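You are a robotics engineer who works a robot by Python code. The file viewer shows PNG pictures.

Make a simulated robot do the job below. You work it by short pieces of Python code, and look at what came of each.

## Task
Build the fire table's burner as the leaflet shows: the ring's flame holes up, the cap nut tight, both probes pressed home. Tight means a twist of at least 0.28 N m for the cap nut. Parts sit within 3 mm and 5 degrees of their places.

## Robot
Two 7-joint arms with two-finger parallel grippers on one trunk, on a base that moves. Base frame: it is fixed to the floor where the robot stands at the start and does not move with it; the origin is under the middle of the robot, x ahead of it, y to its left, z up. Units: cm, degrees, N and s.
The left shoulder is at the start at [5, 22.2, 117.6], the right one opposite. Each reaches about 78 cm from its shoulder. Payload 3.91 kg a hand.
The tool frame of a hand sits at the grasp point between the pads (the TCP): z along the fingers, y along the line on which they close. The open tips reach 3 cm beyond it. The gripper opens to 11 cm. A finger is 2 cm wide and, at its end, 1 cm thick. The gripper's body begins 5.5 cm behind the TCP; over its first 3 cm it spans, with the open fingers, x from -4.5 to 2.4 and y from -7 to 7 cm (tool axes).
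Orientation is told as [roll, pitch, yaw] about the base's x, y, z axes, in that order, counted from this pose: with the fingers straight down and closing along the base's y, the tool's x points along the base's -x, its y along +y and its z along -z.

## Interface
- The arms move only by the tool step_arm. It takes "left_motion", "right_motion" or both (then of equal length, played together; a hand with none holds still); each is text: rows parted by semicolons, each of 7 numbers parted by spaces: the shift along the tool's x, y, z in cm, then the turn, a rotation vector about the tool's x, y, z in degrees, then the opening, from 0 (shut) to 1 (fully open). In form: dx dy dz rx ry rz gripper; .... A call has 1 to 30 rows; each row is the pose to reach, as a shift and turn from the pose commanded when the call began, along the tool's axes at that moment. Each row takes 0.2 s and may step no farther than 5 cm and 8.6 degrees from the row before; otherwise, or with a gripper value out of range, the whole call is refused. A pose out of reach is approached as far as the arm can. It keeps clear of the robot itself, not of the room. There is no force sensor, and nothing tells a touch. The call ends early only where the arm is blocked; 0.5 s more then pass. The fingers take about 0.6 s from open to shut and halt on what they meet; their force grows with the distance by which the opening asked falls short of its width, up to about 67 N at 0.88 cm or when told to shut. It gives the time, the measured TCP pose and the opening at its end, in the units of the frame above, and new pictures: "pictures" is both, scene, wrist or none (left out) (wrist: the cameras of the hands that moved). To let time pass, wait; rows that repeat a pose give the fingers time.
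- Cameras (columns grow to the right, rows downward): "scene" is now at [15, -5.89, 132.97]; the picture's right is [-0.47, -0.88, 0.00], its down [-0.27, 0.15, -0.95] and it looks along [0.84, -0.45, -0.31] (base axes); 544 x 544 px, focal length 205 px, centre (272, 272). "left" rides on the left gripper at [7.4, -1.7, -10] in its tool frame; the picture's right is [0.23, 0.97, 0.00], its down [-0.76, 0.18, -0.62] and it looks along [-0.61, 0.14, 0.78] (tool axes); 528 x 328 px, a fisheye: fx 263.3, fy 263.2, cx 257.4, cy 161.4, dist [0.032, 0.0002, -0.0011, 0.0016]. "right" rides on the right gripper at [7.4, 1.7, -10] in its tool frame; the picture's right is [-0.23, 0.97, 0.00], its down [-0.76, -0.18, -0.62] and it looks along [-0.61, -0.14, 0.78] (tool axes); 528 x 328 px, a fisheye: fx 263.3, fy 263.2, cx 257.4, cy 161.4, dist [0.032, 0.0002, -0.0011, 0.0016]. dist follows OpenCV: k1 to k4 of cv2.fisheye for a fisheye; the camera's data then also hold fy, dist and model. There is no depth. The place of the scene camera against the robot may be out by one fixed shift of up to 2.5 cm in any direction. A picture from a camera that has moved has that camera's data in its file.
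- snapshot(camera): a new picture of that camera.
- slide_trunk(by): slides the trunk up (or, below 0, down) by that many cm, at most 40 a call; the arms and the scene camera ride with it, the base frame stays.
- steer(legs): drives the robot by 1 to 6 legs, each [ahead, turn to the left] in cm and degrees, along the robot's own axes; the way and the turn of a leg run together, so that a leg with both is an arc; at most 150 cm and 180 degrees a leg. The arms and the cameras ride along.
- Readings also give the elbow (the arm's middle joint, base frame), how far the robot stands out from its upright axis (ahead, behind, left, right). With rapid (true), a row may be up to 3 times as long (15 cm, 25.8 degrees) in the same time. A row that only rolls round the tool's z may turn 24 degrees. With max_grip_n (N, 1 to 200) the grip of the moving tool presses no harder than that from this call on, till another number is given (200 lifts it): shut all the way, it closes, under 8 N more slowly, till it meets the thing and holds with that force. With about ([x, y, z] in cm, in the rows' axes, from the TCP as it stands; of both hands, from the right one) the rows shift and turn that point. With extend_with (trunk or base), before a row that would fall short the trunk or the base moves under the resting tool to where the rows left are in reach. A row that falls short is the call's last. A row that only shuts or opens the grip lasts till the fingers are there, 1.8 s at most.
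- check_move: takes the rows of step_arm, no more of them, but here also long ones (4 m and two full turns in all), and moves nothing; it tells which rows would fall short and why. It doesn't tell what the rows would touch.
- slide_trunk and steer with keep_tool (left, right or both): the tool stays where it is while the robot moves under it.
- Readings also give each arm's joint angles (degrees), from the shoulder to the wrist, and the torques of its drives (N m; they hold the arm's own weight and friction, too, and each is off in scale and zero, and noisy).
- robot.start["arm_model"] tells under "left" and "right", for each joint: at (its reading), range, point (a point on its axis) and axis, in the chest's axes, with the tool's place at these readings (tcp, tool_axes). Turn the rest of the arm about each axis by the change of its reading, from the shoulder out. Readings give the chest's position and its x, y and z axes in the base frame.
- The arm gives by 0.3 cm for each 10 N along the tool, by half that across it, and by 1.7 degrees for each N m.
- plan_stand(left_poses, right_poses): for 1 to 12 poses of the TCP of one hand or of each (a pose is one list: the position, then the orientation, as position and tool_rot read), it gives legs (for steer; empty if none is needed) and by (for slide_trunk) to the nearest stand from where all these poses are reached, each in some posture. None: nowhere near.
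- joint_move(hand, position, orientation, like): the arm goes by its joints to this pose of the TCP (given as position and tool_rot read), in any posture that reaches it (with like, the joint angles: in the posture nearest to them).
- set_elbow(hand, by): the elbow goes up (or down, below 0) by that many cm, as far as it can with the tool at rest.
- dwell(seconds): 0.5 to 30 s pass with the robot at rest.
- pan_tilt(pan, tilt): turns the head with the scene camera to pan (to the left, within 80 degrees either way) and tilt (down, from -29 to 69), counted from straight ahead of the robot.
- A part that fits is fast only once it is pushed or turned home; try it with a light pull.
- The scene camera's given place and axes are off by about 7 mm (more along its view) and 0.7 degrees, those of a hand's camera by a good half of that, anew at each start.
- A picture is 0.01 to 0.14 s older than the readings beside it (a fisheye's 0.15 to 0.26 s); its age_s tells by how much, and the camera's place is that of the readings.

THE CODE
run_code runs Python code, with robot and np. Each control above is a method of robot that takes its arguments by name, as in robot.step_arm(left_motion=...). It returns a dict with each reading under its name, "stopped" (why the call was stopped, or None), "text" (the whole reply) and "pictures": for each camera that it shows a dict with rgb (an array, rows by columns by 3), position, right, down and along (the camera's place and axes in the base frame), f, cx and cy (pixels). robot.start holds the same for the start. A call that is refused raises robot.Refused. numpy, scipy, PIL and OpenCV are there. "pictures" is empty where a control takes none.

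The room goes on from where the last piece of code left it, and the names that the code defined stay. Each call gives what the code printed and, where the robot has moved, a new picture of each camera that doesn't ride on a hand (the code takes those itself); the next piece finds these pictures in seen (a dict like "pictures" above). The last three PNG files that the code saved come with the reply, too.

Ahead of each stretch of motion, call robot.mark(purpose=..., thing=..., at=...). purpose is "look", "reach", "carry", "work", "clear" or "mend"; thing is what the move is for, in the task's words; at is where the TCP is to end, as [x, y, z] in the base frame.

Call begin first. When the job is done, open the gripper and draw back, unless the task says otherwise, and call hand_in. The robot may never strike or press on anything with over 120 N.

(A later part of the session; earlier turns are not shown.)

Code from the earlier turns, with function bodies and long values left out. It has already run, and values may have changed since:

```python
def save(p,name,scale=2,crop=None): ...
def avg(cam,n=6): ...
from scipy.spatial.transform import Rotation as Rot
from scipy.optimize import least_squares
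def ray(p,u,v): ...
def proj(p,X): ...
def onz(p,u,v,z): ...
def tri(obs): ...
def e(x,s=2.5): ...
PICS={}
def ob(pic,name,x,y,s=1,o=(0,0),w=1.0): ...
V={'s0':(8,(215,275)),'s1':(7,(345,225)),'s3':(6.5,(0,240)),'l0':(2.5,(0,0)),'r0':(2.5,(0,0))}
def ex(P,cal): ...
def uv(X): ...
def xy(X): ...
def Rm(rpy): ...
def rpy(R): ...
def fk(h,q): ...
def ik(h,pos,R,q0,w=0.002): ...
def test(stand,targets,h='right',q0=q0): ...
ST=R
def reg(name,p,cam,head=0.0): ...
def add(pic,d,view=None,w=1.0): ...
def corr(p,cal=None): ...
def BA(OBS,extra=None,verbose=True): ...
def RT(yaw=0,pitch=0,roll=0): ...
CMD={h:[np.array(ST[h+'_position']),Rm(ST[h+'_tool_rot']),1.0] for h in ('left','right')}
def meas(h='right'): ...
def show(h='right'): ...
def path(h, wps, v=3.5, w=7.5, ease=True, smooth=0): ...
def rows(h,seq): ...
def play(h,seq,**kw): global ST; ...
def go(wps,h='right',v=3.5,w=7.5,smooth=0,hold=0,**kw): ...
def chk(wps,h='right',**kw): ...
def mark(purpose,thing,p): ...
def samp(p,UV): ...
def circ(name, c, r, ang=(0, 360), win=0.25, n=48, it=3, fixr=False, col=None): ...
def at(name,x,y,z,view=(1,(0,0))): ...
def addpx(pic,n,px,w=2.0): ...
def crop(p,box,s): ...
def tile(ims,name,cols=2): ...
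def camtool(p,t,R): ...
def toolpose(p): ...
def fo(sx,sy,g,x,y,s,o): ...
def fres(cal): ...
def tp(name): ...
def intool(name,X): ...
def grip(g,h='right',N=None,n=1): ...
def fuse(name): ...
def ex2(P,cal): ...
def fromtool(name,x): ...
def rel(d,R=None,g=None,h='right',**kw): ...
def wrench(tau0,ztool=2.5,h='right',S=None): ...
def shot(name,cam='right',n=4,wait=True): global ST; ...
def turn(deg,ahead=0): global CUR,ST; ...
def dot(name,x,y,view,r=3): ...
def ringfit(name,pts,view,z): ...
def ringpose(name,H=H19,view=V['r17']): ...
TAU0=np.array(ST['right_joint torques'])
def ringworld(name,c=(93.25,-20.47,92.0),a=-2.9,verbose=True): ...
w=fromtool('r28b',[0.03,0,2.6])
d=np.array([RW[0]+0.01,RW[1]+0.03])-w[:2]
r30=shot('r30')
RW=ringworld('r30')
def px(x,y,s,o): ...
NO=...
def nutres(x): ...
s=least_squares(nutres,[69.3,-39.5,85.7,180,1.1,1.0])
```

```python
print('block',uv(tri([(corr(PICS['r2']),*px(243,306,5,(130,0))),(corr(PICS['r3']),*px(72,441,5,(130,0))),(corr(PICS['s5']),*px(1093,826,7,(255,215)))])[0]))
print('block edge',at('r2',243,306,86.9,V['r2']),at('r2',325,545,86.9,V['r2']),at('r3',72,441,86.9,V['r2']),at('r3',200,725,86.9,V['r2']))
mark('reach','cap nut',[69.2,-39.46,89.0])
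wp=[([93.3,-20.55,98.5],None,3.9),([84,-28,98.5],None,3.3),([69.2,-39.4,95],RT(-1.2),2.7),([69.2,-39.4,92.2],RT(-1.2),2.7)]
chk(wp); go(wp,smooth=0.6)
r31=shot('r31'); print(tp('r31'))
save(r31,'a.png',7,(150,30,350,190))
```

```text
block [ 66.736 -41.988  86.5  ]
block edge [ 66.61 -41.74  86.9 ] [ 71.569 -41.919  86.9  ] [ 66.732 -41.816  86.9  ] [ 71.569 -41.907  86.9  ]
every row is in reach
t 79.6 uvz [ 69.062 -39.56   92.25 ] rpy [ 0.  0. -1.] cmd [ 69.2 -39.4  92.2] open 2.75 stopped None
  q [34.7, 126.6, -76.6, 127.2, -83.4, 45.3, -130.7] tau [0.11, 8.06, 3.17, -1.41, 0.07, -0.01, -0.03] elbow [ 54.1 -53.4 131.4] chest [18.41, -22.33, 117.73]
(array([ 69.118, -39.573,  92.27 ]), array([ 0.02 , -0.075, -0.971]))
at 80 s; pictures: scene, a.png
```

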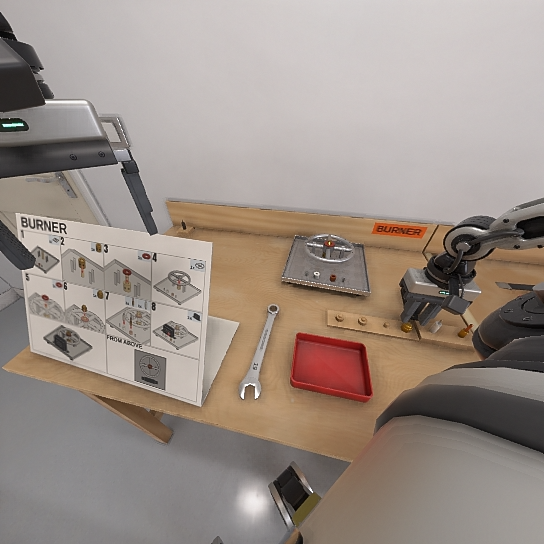

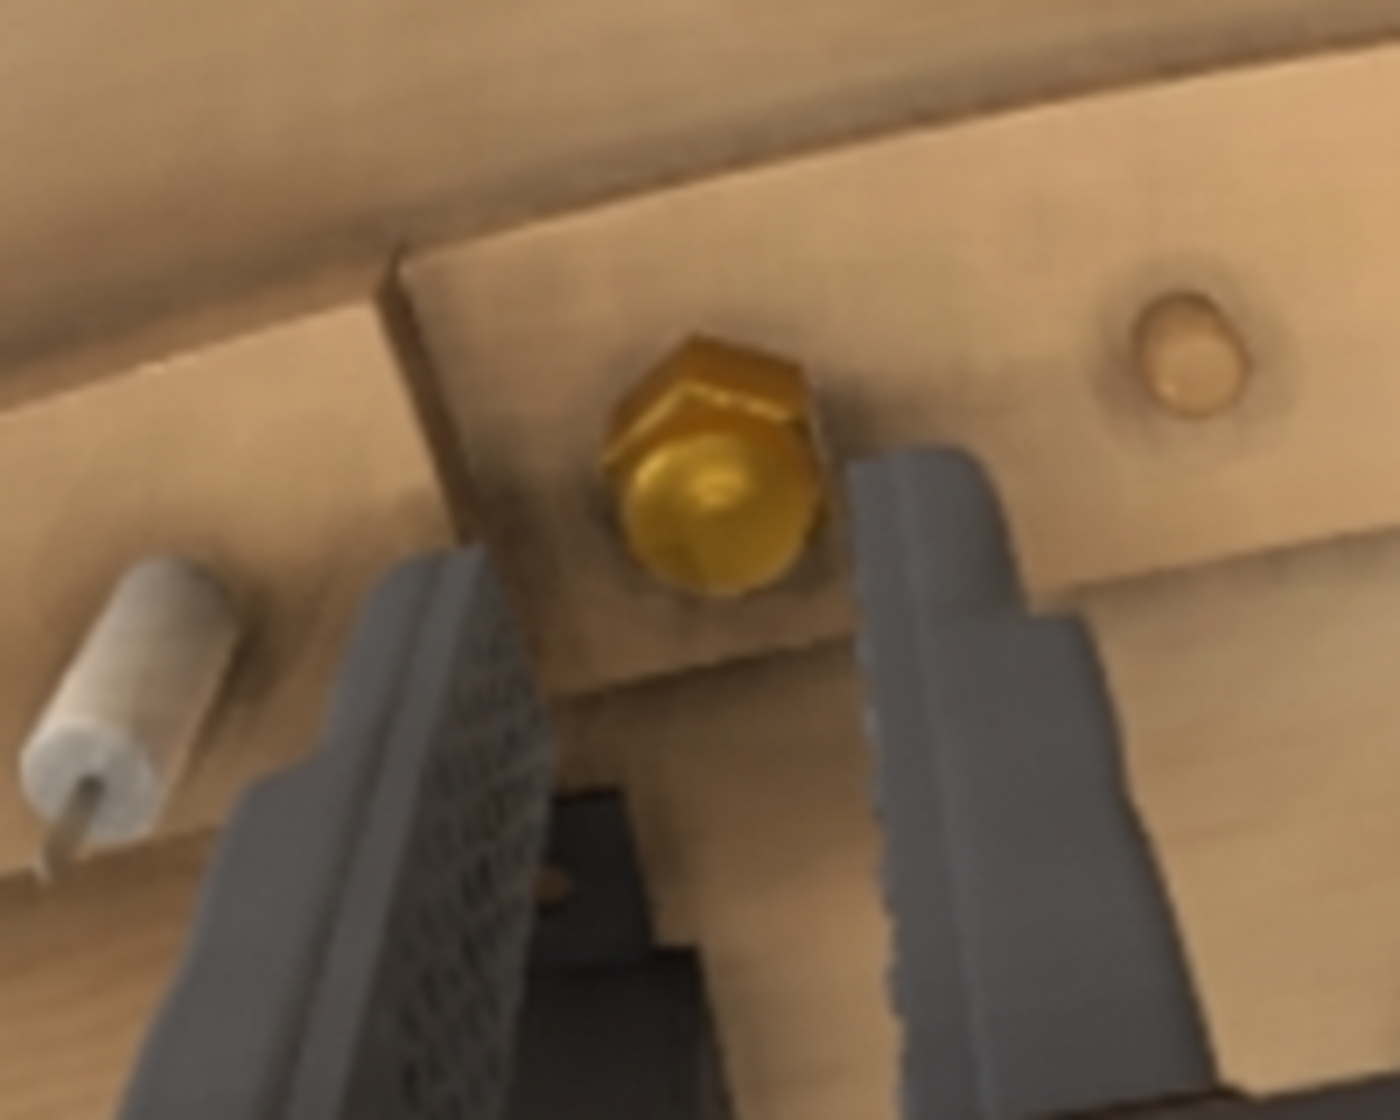

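```python
vw=(7,(150,30))
NO=[('r31',0,0,px(698,333,*vw)),('r31',-1,0,px(804,366,*vw)),('r31',1,0,px(615,405,*vw)),('r31',0,1,px(690,386,*vw)),('r31',1,1,px(603,464,*vw)),('r31',-1,1,px(808,419,*vw))]
s=least_squares(lambda x:nutres([x[0],x[1],85.74,x[2],1.075,1.3]),[69.2,-39.5,179]); print(s.x,s.fun.round(1))
t_,r_=tp('r31'); d=s.x[:2]-t_[:2]; print(d, intool('r31',[s.x[0],s.x[1],85.74]))
c=uv(CMD['right'][0])
go([(c+[0.8*d[0],0.8*d[1],-1.2],None,2.38),(c+[0.8*d[0],0.8*d[1],-3.2],None,2.38)],v=1.2)
print(wrench(np.array([0.11,8.06,3.17,-1.41,0.03,0.02,0])))
grip(0,N=40)
r32=shot('r32'); print(tp('r32')); show()
save(r32,'a.png',12,(195,75,305,165))
```

```text
[ 69.182 -39.43  178.391] [-0.4  0.2  0.  -0.  -0.1  0.2  0.2 -0.   0.3 -0.3 -0.  -0. ]
[0.063 0.143] [-0.052  0.141  6.53 ]
t 81.3 uvz [ 69.307 -39.459  89.04 ] rpy [ 0.1 -0.1 -1. ] cmd [ 69.251 -39.286  89.   ] open 2.47 stopped None
  q [32.4, 121.5, -79.4, 125.3, -89.3, 41.2, -126.2] tau [0.34, 8.19, 3.07, -0.91, -0.04, 0.02, 0.03] elbow [ 56.1 -53.3 129.8] chest [18.42, -22.34, 117.73]
(array([-0.2,  0.2,  0.5]), np.float64(0.03))
t 81.9 uvz [ 69.274 -39.497  89.01 ] rpy [ 0.  -0.1 -1. ] cmd [ 69.251 -39.286  89.   ] open 1.79 stopped None
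  q [32.4, 121.5, -79.5, 125.2, -89.2, 41.1, -126.4] tau [0.52, 7.7, 3.31, -0.53, -0.02, 0.09, 0.03] elbow [ 56.2 -53.2 129.4] chest [18.41, -22.34, 117.73]
(array([ 69.306, -39.491,  89.034]), array([-0.019, -0.123, -0.993]))
t 82.4 uvz [ 69.268 -39.467  89.01 ] rpy [ 0.  -0.1 -1. ] cmd [ 69.251 -39.286  89.   ] open 1.79 stopped None
  q [32.4, 121.5, -79.4, 125.2, -89.3, 41.1, -126.3] tau [0.69, 7.97, 3.12, -0.73, 0.06, 0.06, 0.0] elbow [ 56.3 -53.3 129.9] chest [18.41, -22.34, 117.73]
at 82 s; pictures: scene, a.png
```

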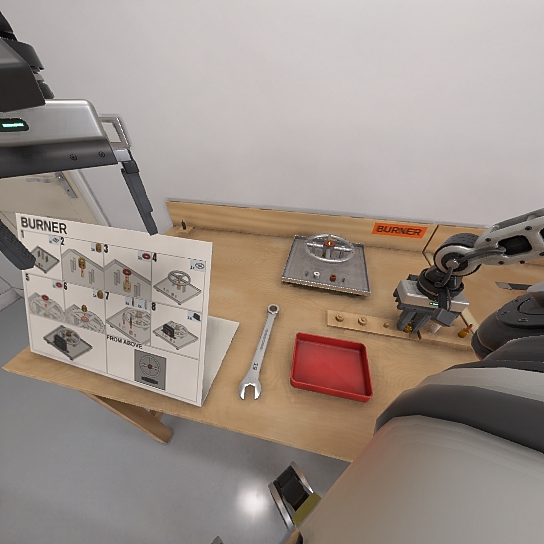

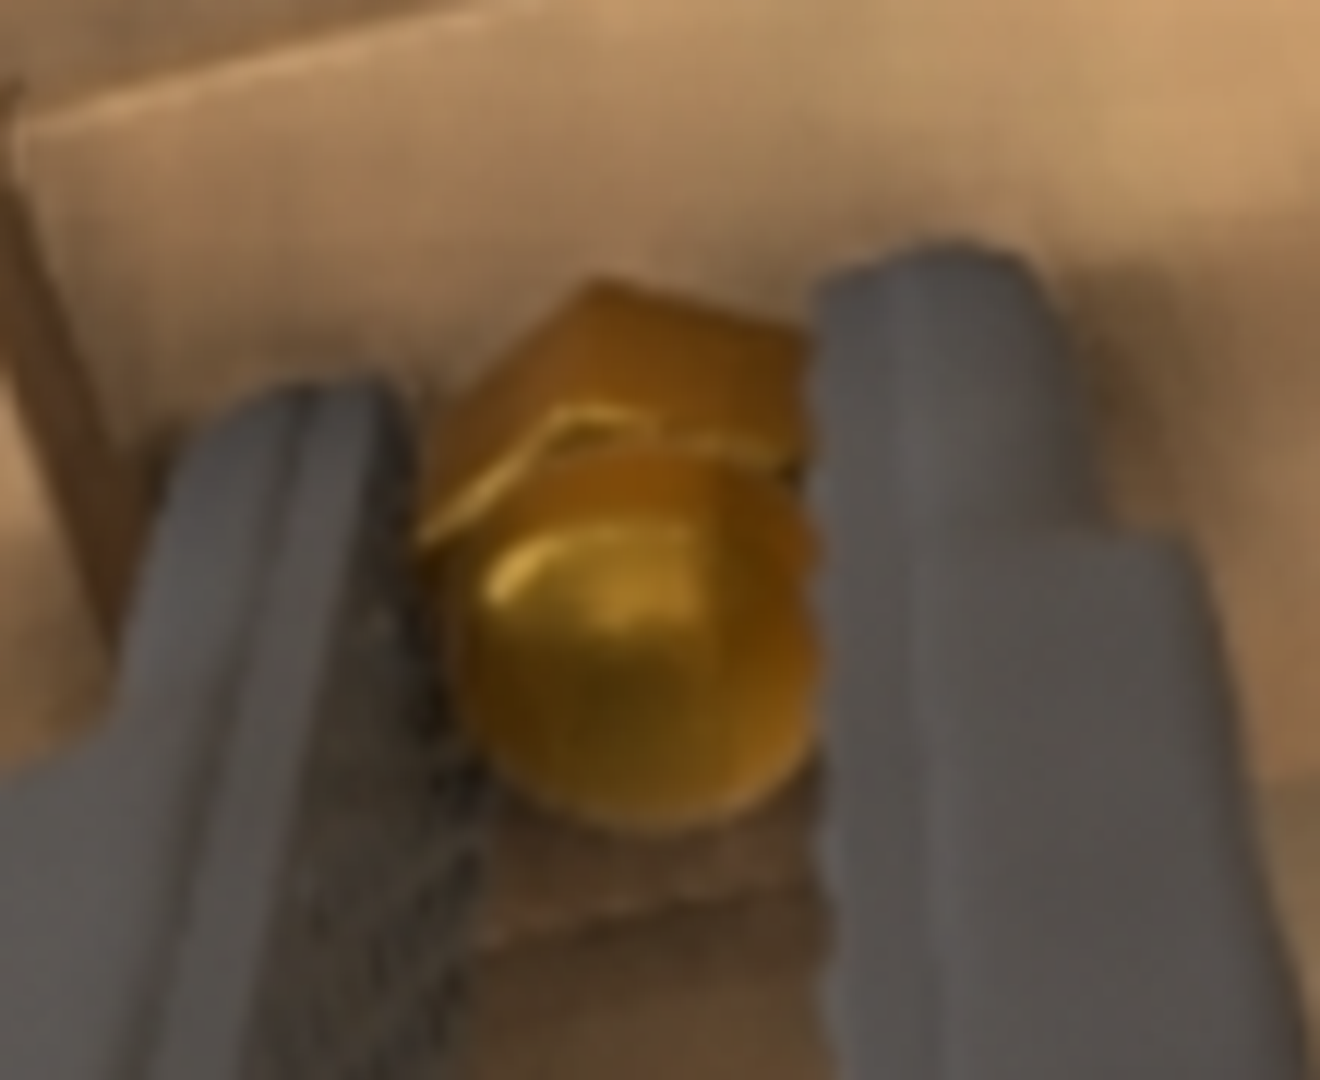

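```python
vw=(12,(195,75))
NO=[('r32',0,0,px(599,274,*vw)),('r32',0,1,px(563,412,*vw)),('r32',1,1,px(413,552,*vw))]
s=least_squares(lambda x:nutres([x[0],x[1],85.74,x[2],1.075,1.3]),[69.2,-39.5,179]); print(s.x,s.fun.round(1))
NT=intool('r32',[s.x[0],s.x[1],85.74]); print(NT)
mark('carry','cap nut',[93.25,-20.45,97])
wp=[([69.25,-39.29,94],None,None),([84,-28,99.5],RT(12),None),([93.35,-20.55,99.5],RT(24),None),([93.35,-20.55,97.5],RT(24),None)]
chk(wp); go(wp,smooth=0.6)
r33=shot('r33'); print(tp('r33')); RW=ringworld('r33'); print('nut',fromtool('r33',NT)); TAU0=np.array(ST['right_joint torques'])
save(r33,'a.png',5,(130,0,410,200))
```

```text
[ 69.306 -39.504 180.23 ] [-0.7  0.1  1.1 -0.7 -0.5  0.6]
[ 0.007 -0.013  3.294]
every row is in reach
t 85.5 uvz [ 93.176 -20.477  97.63 ] rpy [-0.2  0.  24.4] cmd [ 93.35 -20.55  97.5 ] open 1.79 stopped None
  q [60.5, 60.6, -41.2, 62.4, -113.5, 102.5, -164.9] tau [11.81, 5.38, 4.0, 2.09, 0.09, 0.04, 0.04] elbow [ 70.2 -36.9 111.1] chest [18.27, -22.37, 117.69]
(array([ 93.212, -20.469,  97.592]), array([-0.122, -0.015, 24.339]))
ring [ 93.197 -20.483  92.09    0.104   0.153  -3.082] 15 rms 0.11
nut [ 93.214 -20.49   94.299]
at 86 s; pictures: scene, a.png
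```

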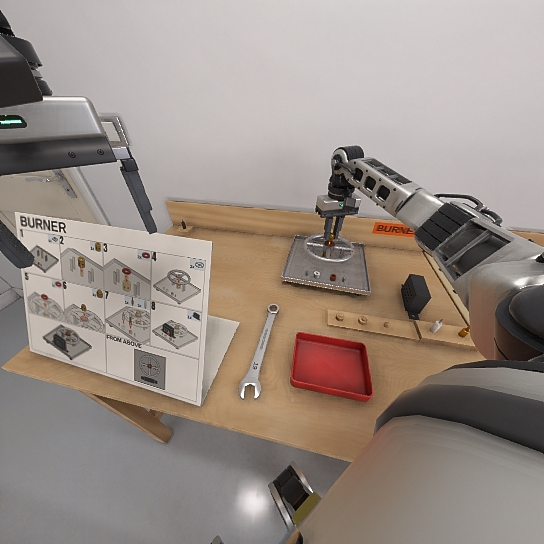

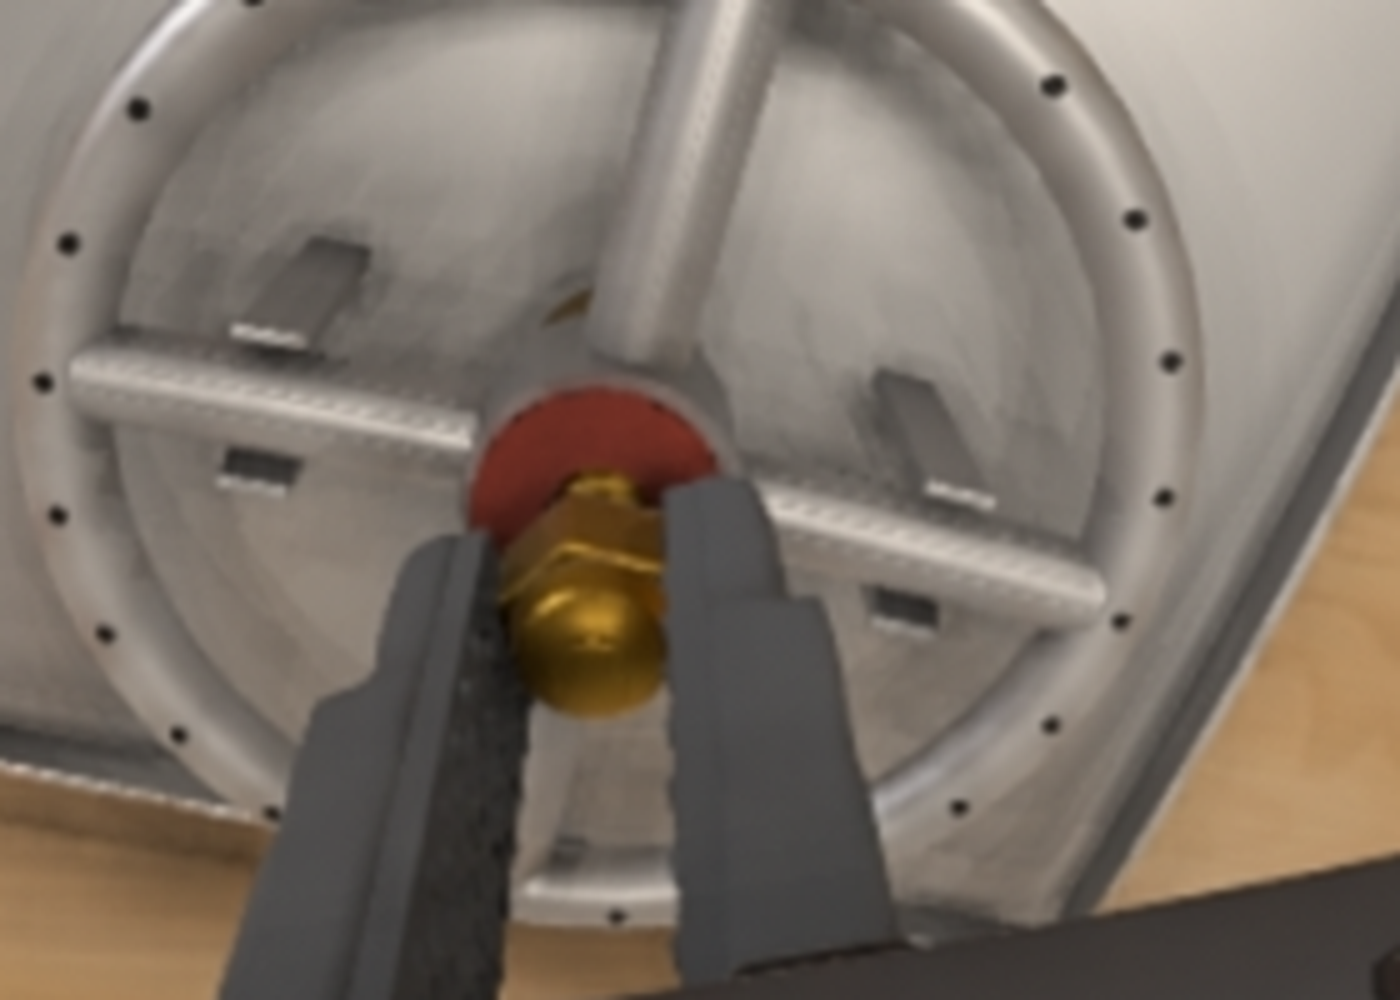

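```python
def nutstate(name):
    shot(name); RW=ringworld(name); n=fromtool(name,NT)
    print('nut-ring',n-RW[:3],'yaw',tp(name)[1],'F,t7',wrench(TAU0,3.3),ST['right_joint torques'],'open',ST['right_opening'])
    return RW,n
rel([0.0,0.02,-0.9],v=0.35)
nutstate('r34'); save(PICS['r34'],'a.png',12,(195,75,305,165))
```

```text
t 87.2 uvz [ 93.289 -20.434  96.71 ] rpy [-0.1 -0.1 24.3] cmd [ 93.35 -20.53  96.6 ] open 1.79 stopped None
  q [59.5, 60.5, -41.4, 62.0, -113.4, 101.2, -165.0] tau [9.97, 4.39, 3.68, 1.5, 0.18, -0.09, -0.04] elbow [ 70.1 -36.9 110.9] chest [18.25, -22.38, 117.69]
ring [ 93.242 -20.455  92.031   0.088   0.126  -3.059] 15 rms 0.1
nut-ring [0.065 0.002 1.37 ] yaw [-0.14  -0.104 24.321] F,t7 (array([ 0.5, -0.4,  2.6]), np.float64(-0.02)) [10.15, 4.32, 3.5, 1.67, 0.16, 0.12, -0.01] open 1.79
at 88 s; pictures: scene, a.png
```

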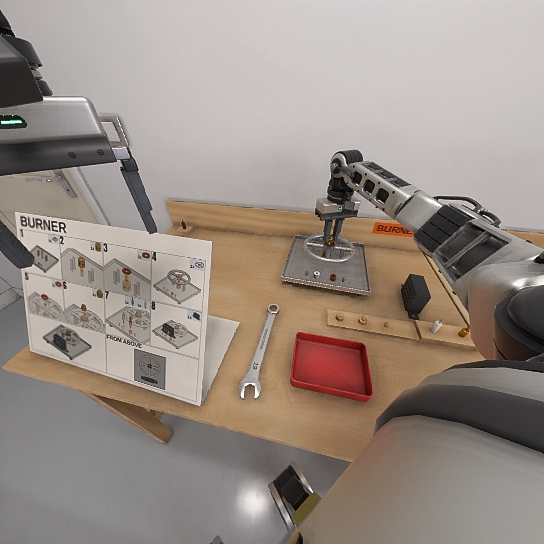

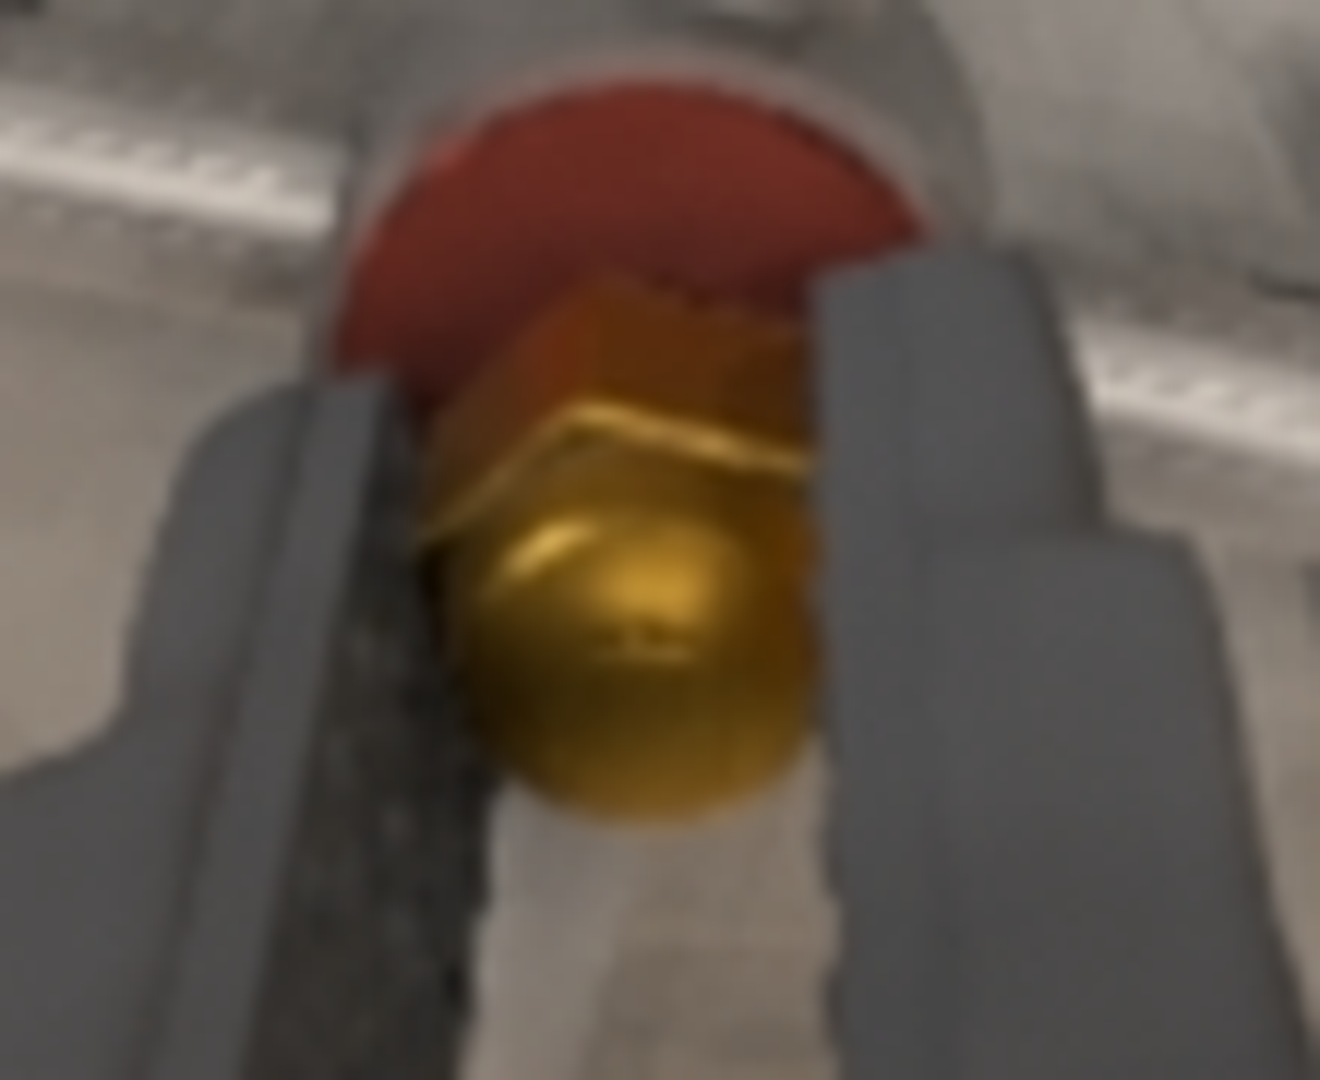

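```python
def screw(deg,feed=0.0,step=20,h='right',g=None,dxy=(0,0),**kw):
    # clockwise from above for deg>0
    p0,Ra,g0=CMD[h]; n=int(np.ceil(abs(deg)/step)); g1=g0 if g is None else g/11.
    seq=[(p0+xy([dxy[0],dxy[1],-feed])*k/n,Ra@Rot.from_euler('z',deg*k/n,degrees=True).as_matrix(),g1) for k in range(1,n+1)]
    txt='; '.join(' '.join('%.4f'%x for x in [*(Ra.T@(p-p0)),0,0,deg*(k+1)/n,gg]) for k,(p,R,gg) in enumerate(seq))
    global ST
    ST=robot.step_arm(**{h+'_motion':txt},pictures='none',**kw); CMD[h]=list(seq[-1])
    if ST['stopped']: print(ST['text'])
    show(h)
mark('work','cap nut',[93.25,-20.45,96.1])
try: screw(140,0.15,dxy=(-0.02,0.0))
except robot.Refused as ex_: print(ex_); screw(140,0.15,step=8.4)
nutstate('r35'); save(PICS['r35'],'a.png',5,(130,0,410,200))
```

```text
t 89.5 uvz [ 93.35  -20.381  96.71 ] rpy [   0.1    0.1 -115.7] cmd [ 93.33 -20.53  96.45] open 1.79 stopped None
  q [55.6, 57.6, -32.1, 61.8, -119.6, 104.4, -26.6] tau [8.38, 4.42, 2.93, 2.1, 0.35, 0.56, 0.06] elbow [ 69.8 -36.1 109.6] chest [18.27, -22.37, 117.69]
ring [ 93.256 -20.388  92.108   0.171  -0.103  -3.101] 16 rms 0.13
nut-ring [0.027 0.021 1.278] yaw [   0.083    0.087 -115.774] F,t7 (array([ 2.9, -0. ,  4.3]), np.float64(0.02)) [8.61, 4.7, 2.77, 1.97, 0.41, 0.58, 0.03] open 1.79
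at 90 s; pictures: scene, a.png
```

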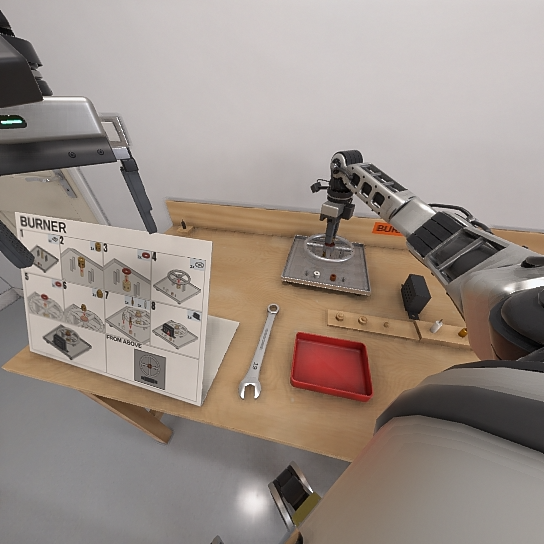

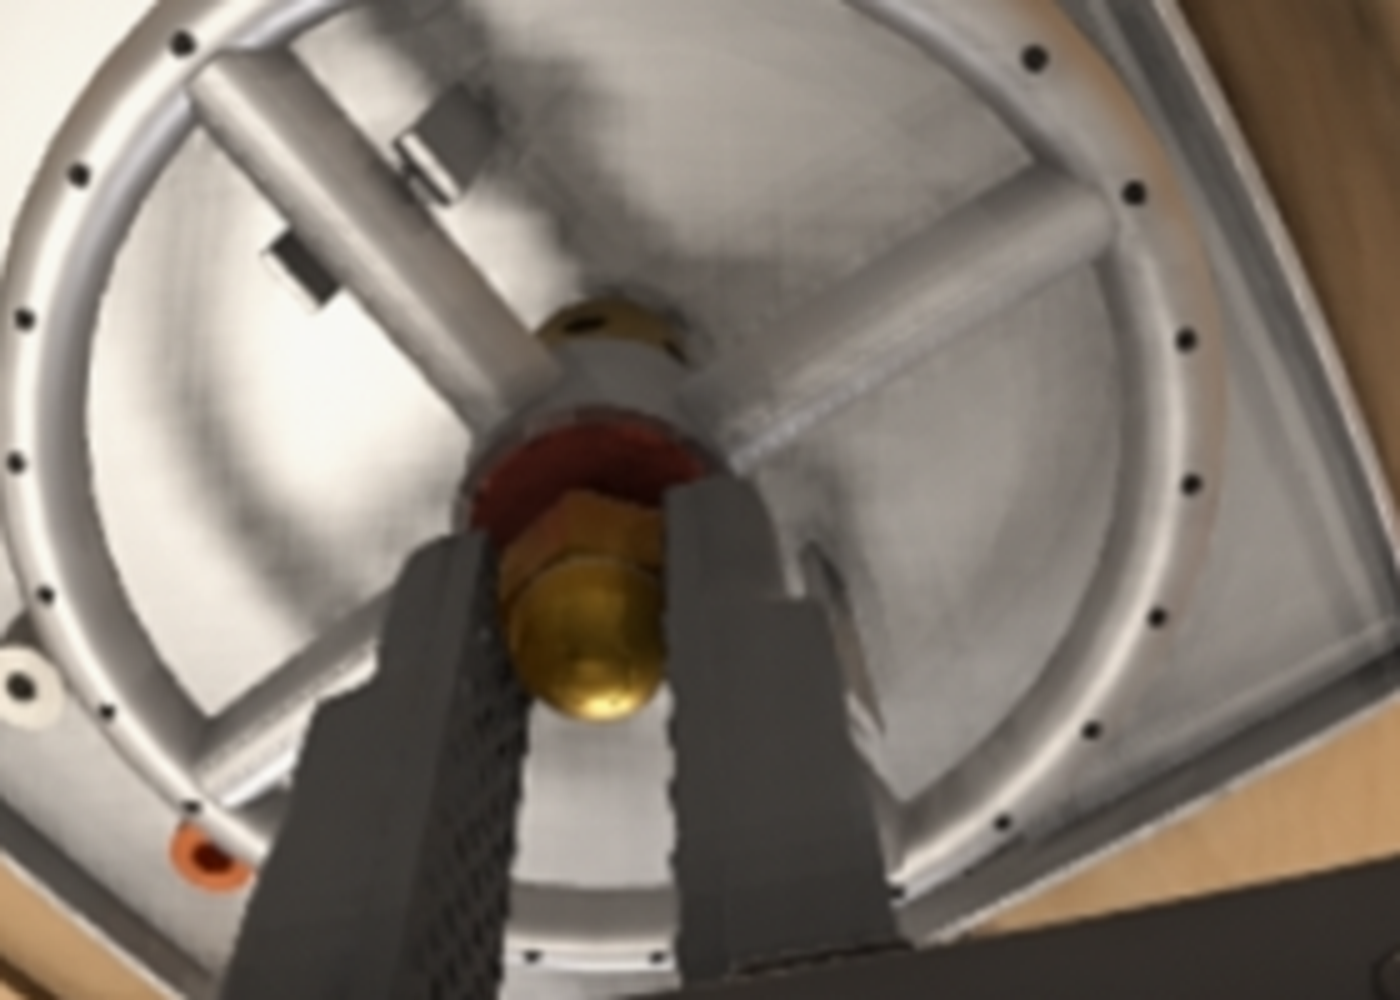

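```python
screw(184,0.09,dxy=(0.05,0.0),step=21)
nutstate('r36'); save(PICS['r36'],'a.png',2.5)
```

```text
t 92.2 uvz [ 93.303 -20.502  96.6  ] rpy [ 0.   0.  60.3] cmd [ 93.38 -20.53  96.36] open 1.79 stopped None
  q [51.3, 52.6, -19.2, 61.6, -130.1, 109.0, 153.6] tau [8.89, 5.79, 2.81, 1.89, -0.27, 0.27, 0.05] elbow [ 69.9 -34.8 107.1] chest [18.24, -22.35, 117.69]
ring [ 93.225 -20.504  92.101   0.193   0.129  -3.187] 15 rms 0.08
nut-ring [0.07  0.007 1.209] yaw [-0.036  0.046 60.321] F,t7 (array([0.2, 1.5, 4.1]), np.float64(0.01)) [9.19, 6.06, 2.63, 1.87, -0.21, 0.29, 0.02] open 1.79
at 93 s; pictures: scene, a.png
```

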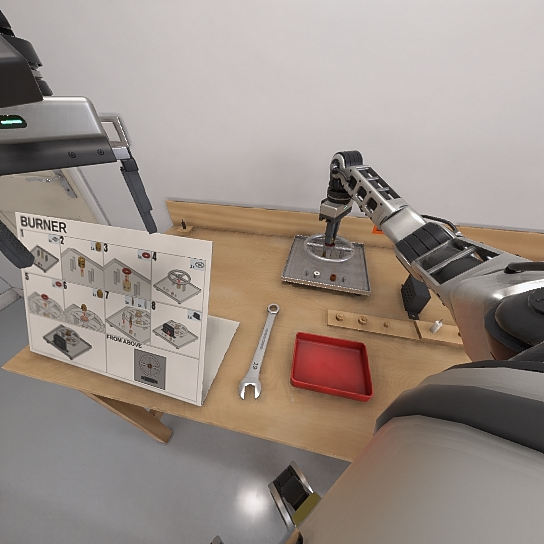

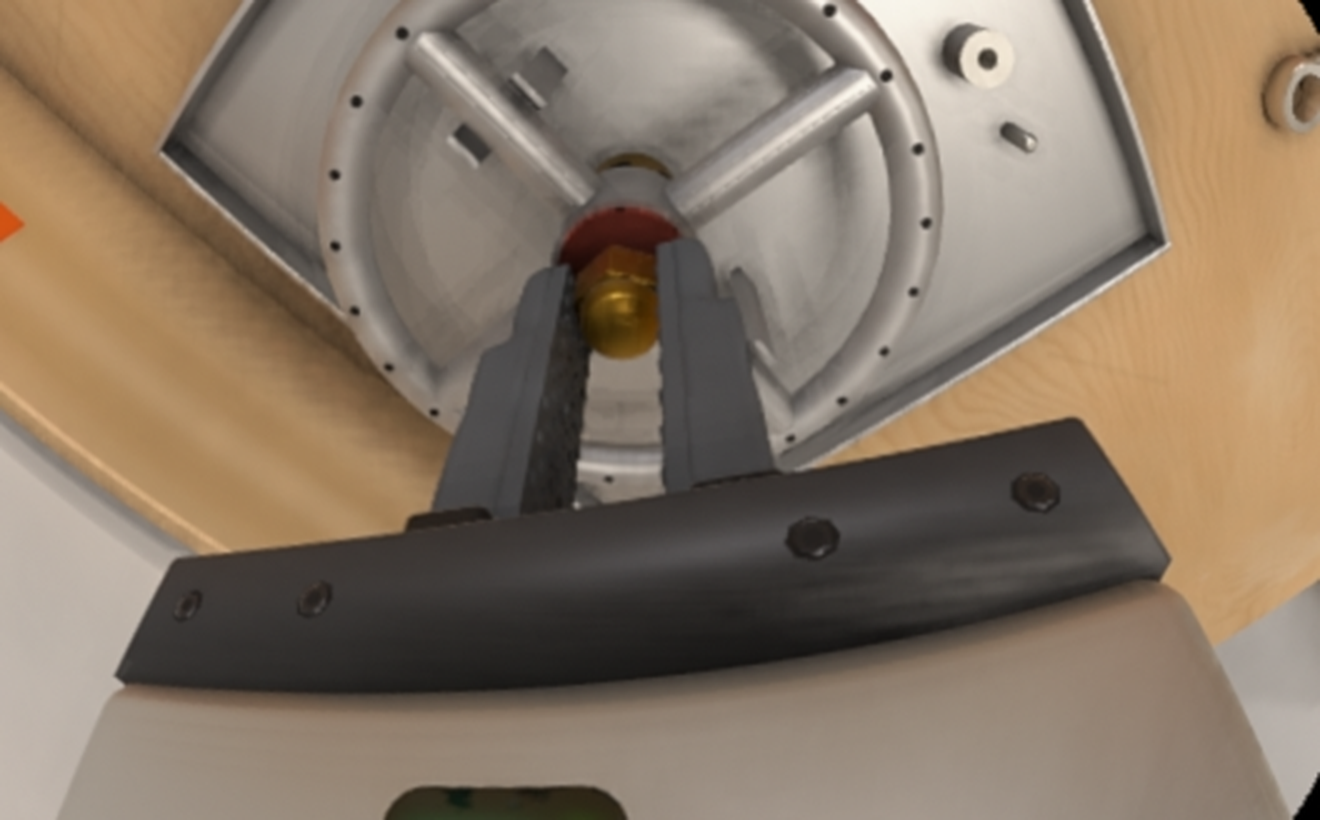

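```python
TOT=324
def rewind(deg=300,lift=0.0,dxy=(0,0)):
    grip(2.9)
    screw(-deg,-lift,step=23.5,dxy=dxy)
rewind(300,0.2,dxy=(-0.03,0.02))
shot('r37'); RW=ringworld('r37'); print('tool-ring',fromtool('r37',[0,0,3.0])-RW[:3],tp('r37')[1]); TAU0=np.array(ST['right_joint torques'])
save(PICS['r37'],'a.png',12,(195,75,305,165))
```

```text
t 93.4 uvz [ 93.246 -20.575  96.35 ] rpy [-0.   0.1 60.3] cmd [ 93.38 -20.53  96.36] open 2.92 stopped None
  q [51.0, 52.6, -19.0, 61.7, -130.0, 108.9, 153.7] tau [11.07, 6.52, 3.47, 3.31, 0.01, 0.03, -0.02] elbow [ 69.7 -34.6 107.3] chest [18.26, -22.38, 117.68]
t 96.4 uvz [ 93.274 -20.457  96.68 ] rpy [-0.1 -0.1  0.6] cmd [ 93.35 -20.51  96.56] open 2.92 stopped None
  q [63.3, 62.5, -49.9, 62.2, -108.4, 98.1, -140.0] tau [11.47, 4.09, 4.13, 1.07, -0.05, 0.14, -0.01] elbow [ 70.4 -37.5 112.2] chest [18.27, -22.43, 117.77]
ring [ 93.283 -20.448  92.12    0.093   0.005  -3.169] 16 rms 0.12
tool-ring [-0.013  0.025  1.531] [-0.139 -0.161  0.326]
at 97 s; pictures: scene, a.png
```

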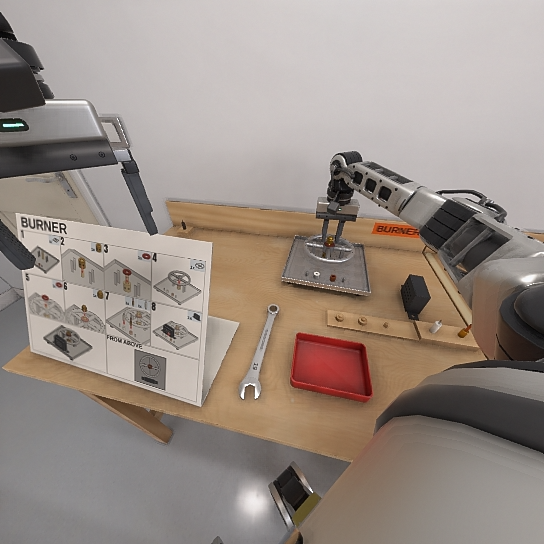

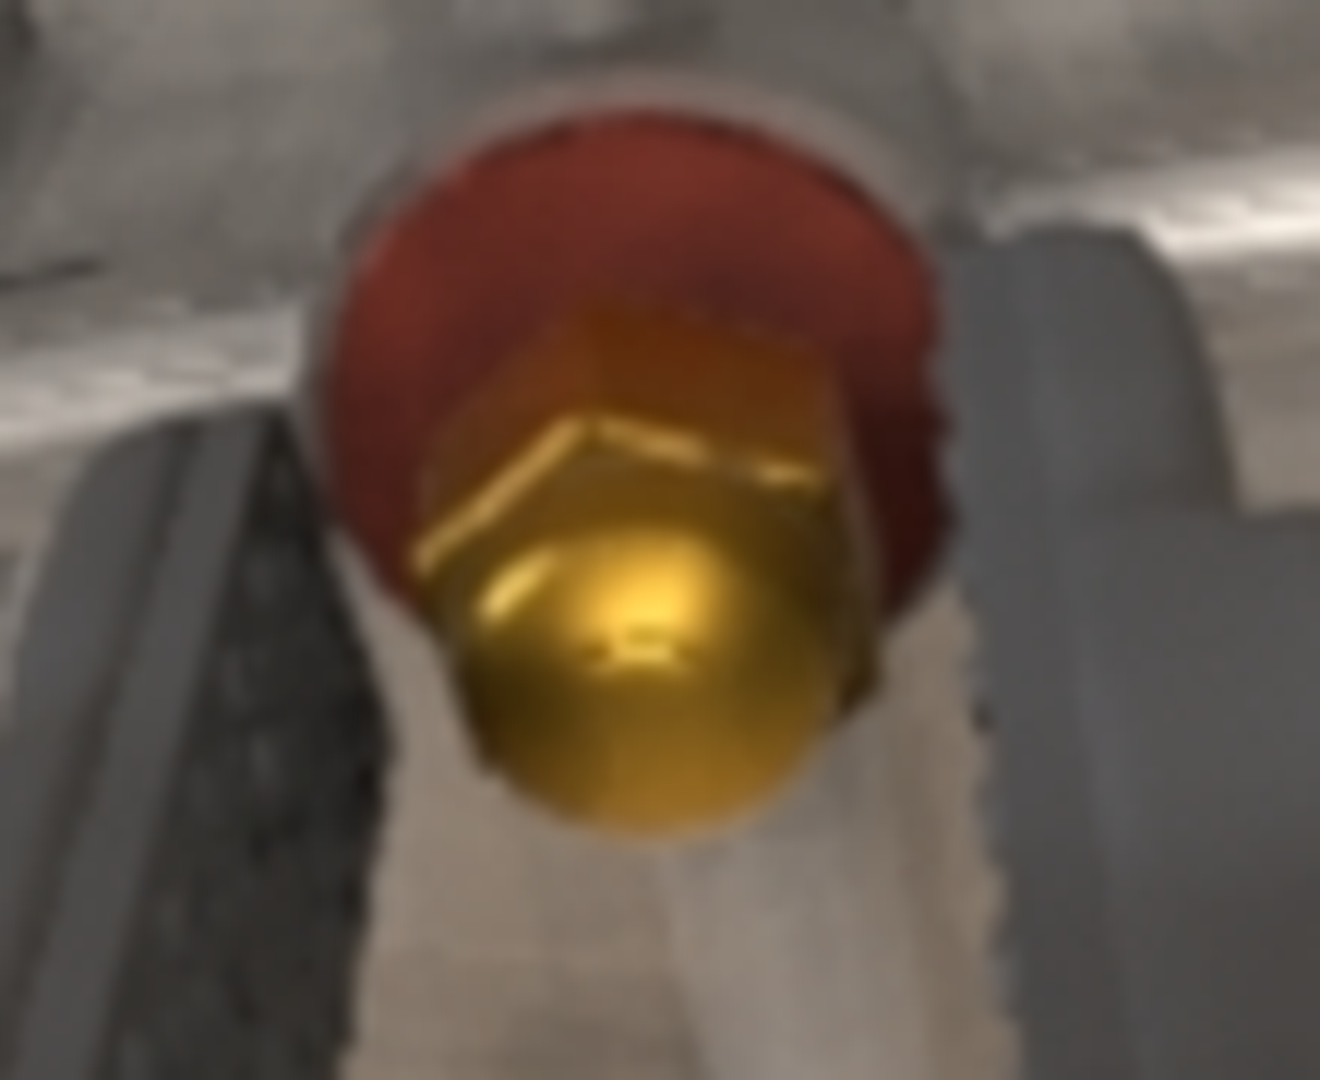

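```python
for dz in (0.6,0.7,0.8):
    o=circ('r37',[RW[0]+.03,RW[1]+.03,RW[2]+dz],1.6,win=0.12,ang=(100,255)); print(dz,o[0]-RW[:3],o[1:3])
RW30=ringworld('r30')
for dz in (0.6,0.7,0.8):
    o=circ('r30',[RW30[0]+.03,RW30[1]+.03,RW30[2]+dz],1.6,win=0.12,ang=(-100,100)); print('r30',dz,o[0]-RW30[:3],o[1:3])
grip(0,N=40)
screw(300,0.17,step=22,dxy=(0.03,-0.02)); TOT+=300
nutstate('r38'); save(PICS['r38'],'a.png',12,(195,75,305,165))
```

```text
0.6 [-0.045 -0.032  0.6  ] (np.float64(1.585), 0.032)
0.7 [-0.095 -0.016  0.7  ] (np.float64(1.573), 0.034)
0.8 [-0.144 -0.001  0.8  ] (np.float64(1.562), 0.033)
ring [ 93.216 -20.482  92.104   0.092  -0.087  -3.063] 14 rms 0.27
r30 0.6 [ 0.061 -0.075  0.6  ] (np.float64(1.631), 0.022)
r30 0.7 [ 0.006 -0.058  0.7  ] (np.float64(1.621), 0.027)
r30 0.8 [-0.167  0.042  0.8  ] (np.float64(1.732), 0.038)
t 97.6 uvz [ 93.274 -20.457  96.68 ] rpy [-0.1 -0.2  0.3] cmd [ 93.35 -20.51  96.56] open 1.8 stopped None
  q [63.3, 62.5, -49.9, 62.2, -108.4, 98.2, -139.8] tau [11.24, 4.51, 4.22, 1.52, 0.15, -0.01, 0.01] elbow [ 70.4 -37.5 112.2] chest [18.27, -22.42, 117.77]
t 100.8 uvz [ 93.199 -20.391  96.38 ] rpy [ 0.2  0.2 60.2] cmd [ 93.38 -20.53  96.39] open 1.8 stopped None
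  q [51.5, 53.1, -20.7, 61.4, -128.7, 108.3, 154.3] tau [12.15, 4.82, 3.63, 3.06, 0.05, -0.5, 0.05] elbow [ 69.6 -34.9 107.8] chest [18.35, -22.37, 117.72]
ring [ 93.203 -20.38   92.048   0.213   0.171  -3.042] 16 rms 0.15
nut-ring [ 0.034 -0.046  1.076] yaw [ 0.114  0.262 60.153] F,t7 (array([-1.9, -1.6, -0.7]), np.float64(-0.03)) [12.58, 4.83, 3.41, 3.03, 0.07, -0.48, 0.01] open 1.8
at 101 s; pictures: scene, a.png
```

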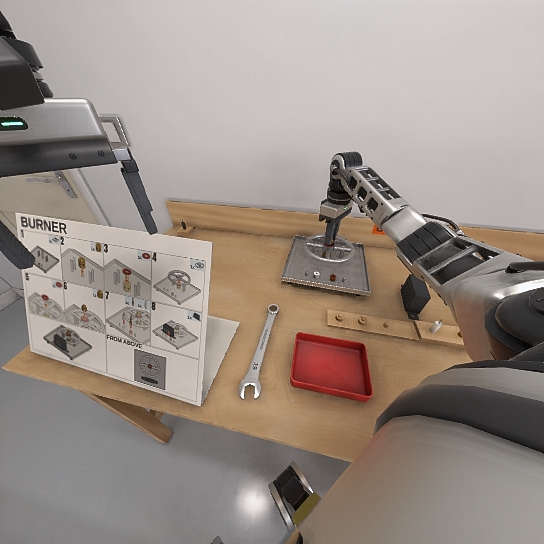

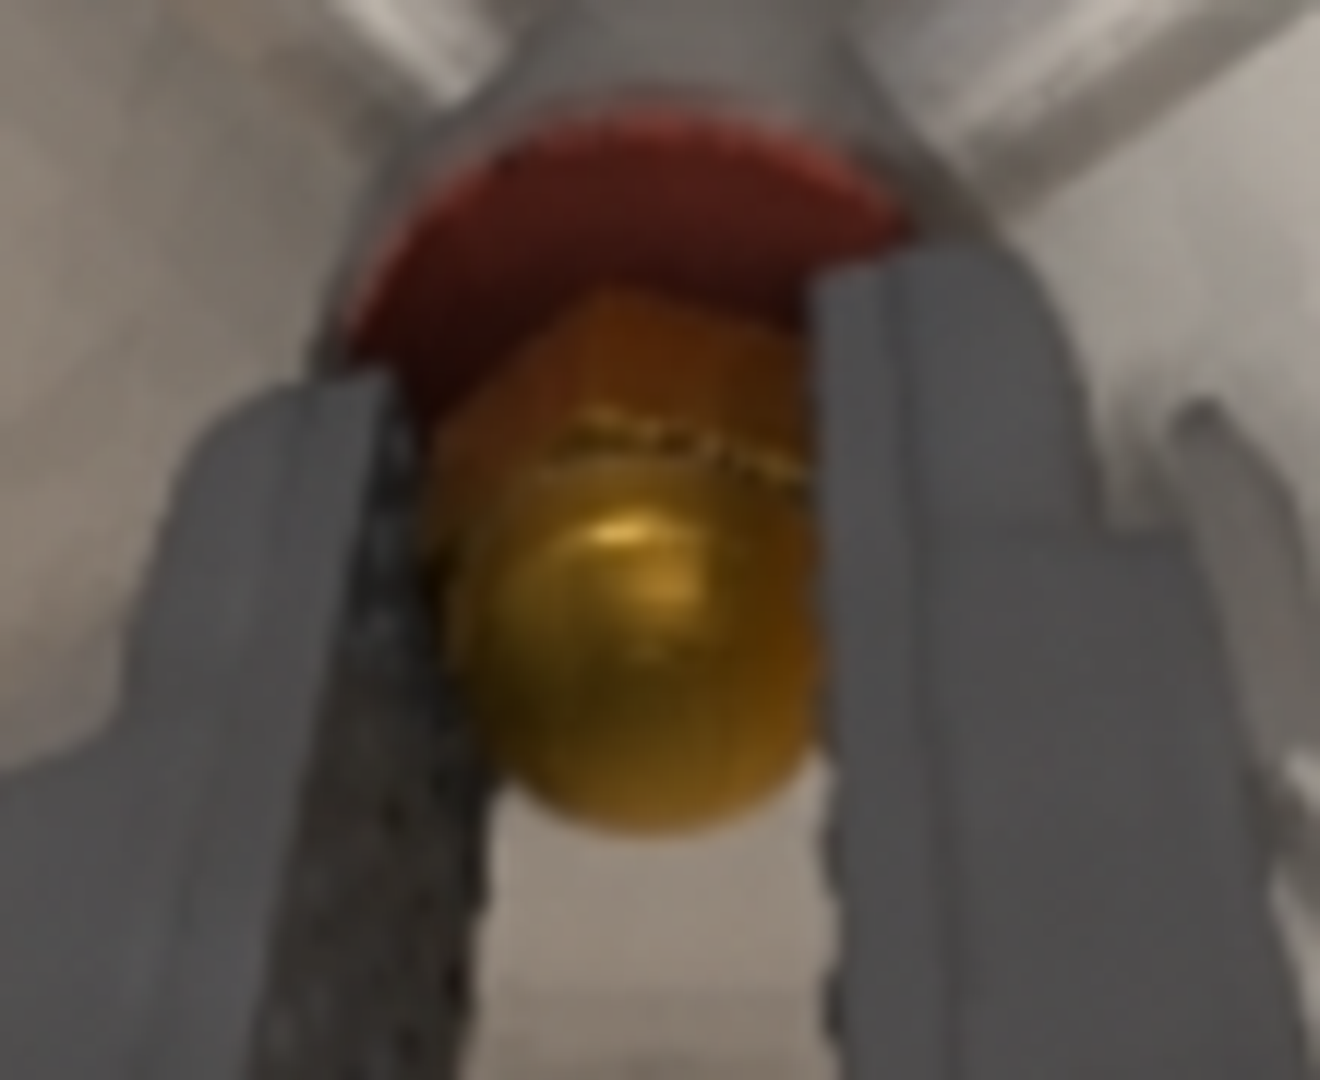

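```python
rewind(300,0.0,dxy=(-0.03,0.02))
grip(0,N=40)
screw(300,0.16,step=22,dxy=(0.01,-0.01)); TOT+=300
nutstate('r39'); save(PICS['r39'],'a.png',12,(195,75,305,165))
```

```text
t 101.9 uvz [ 93.391 -20.23   96.47 ] rpy [ 0.1  0.2 60. ] cmd [ 93.38 -20.53  96.39] open 2.92 stopped None
  q [52.2, 52.8, -21.0, 60.6, -129.0, 108.2, 154.1] tau [12.04, 5.82, 3.15, 2.9, 0.01, 0.06, -0.03] elbow [ 69.7 -34.6 107.8] chest [18.39, -22.34, 117.72]
t 105.0 uvz [ 93.188 -20.536  96.53 ] rpy [-0.2 -0.2  0.4] cmd [ 93.35 -20.51  96.39] open 2.92 stopped None
  q [63.2, 62.6, -49.7, 62.2, -108.4, 98.3, -140.0] tau [10.95, 4.97, 4.3, 1.65, 0.06, -0.01, 0.0] elbow [ 70.  -37.5 111.8] chest [18.35, -22.43, 117.65]
t 105.9 uvz [ 93.197 -20.483  96.54 ] rpy [ 0.  -0.1  0.5] cmd [ 93.35 -20.51  96.39] open 1.82 stopped None
  q [63.2, 62.6, -49.6, 62.2, -108.3, 98.2, -140.1] tau [10.38, 6.14, 4.34, 0.83, -0.25, 0.17, -0.04] elbow [ 70.  -37.5 111.8] chest [18.35, -22.42, 117.65]
t 109.1 uvz [ 93.215 -20.469  96.33 ] rpy [-0.1  0.1 60.2] cmd [ 93.36 -20.52  96.23] open 1.82 stopped None
  q [51.1, 53.4, -20.8, 61.9, -128.4, 107.9, 154.6] tau [11.84, 4.52, 3.35, 3.34, 0.32, -0.08, 0.01] elbow [ 69.5 -35.  108.1] chest [18.29, -22.41, 117.86]
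ring [ 93.192 -20.432  92.126   0.082   0.148  -3.08 ] 16 rms 0.1
nut-ring [ 0.041 -0.042  0.916] yaw [-0.088  0.132 60.211] F,t7 (array([ 0.2, -2.4, -0.8]), np.float64(-0.04)) [11.7, 4.85, 3.42, 3.56, 0.47, -0.21, 0.0] open 1.82
at 110 s; pictures: scene, a.png
```

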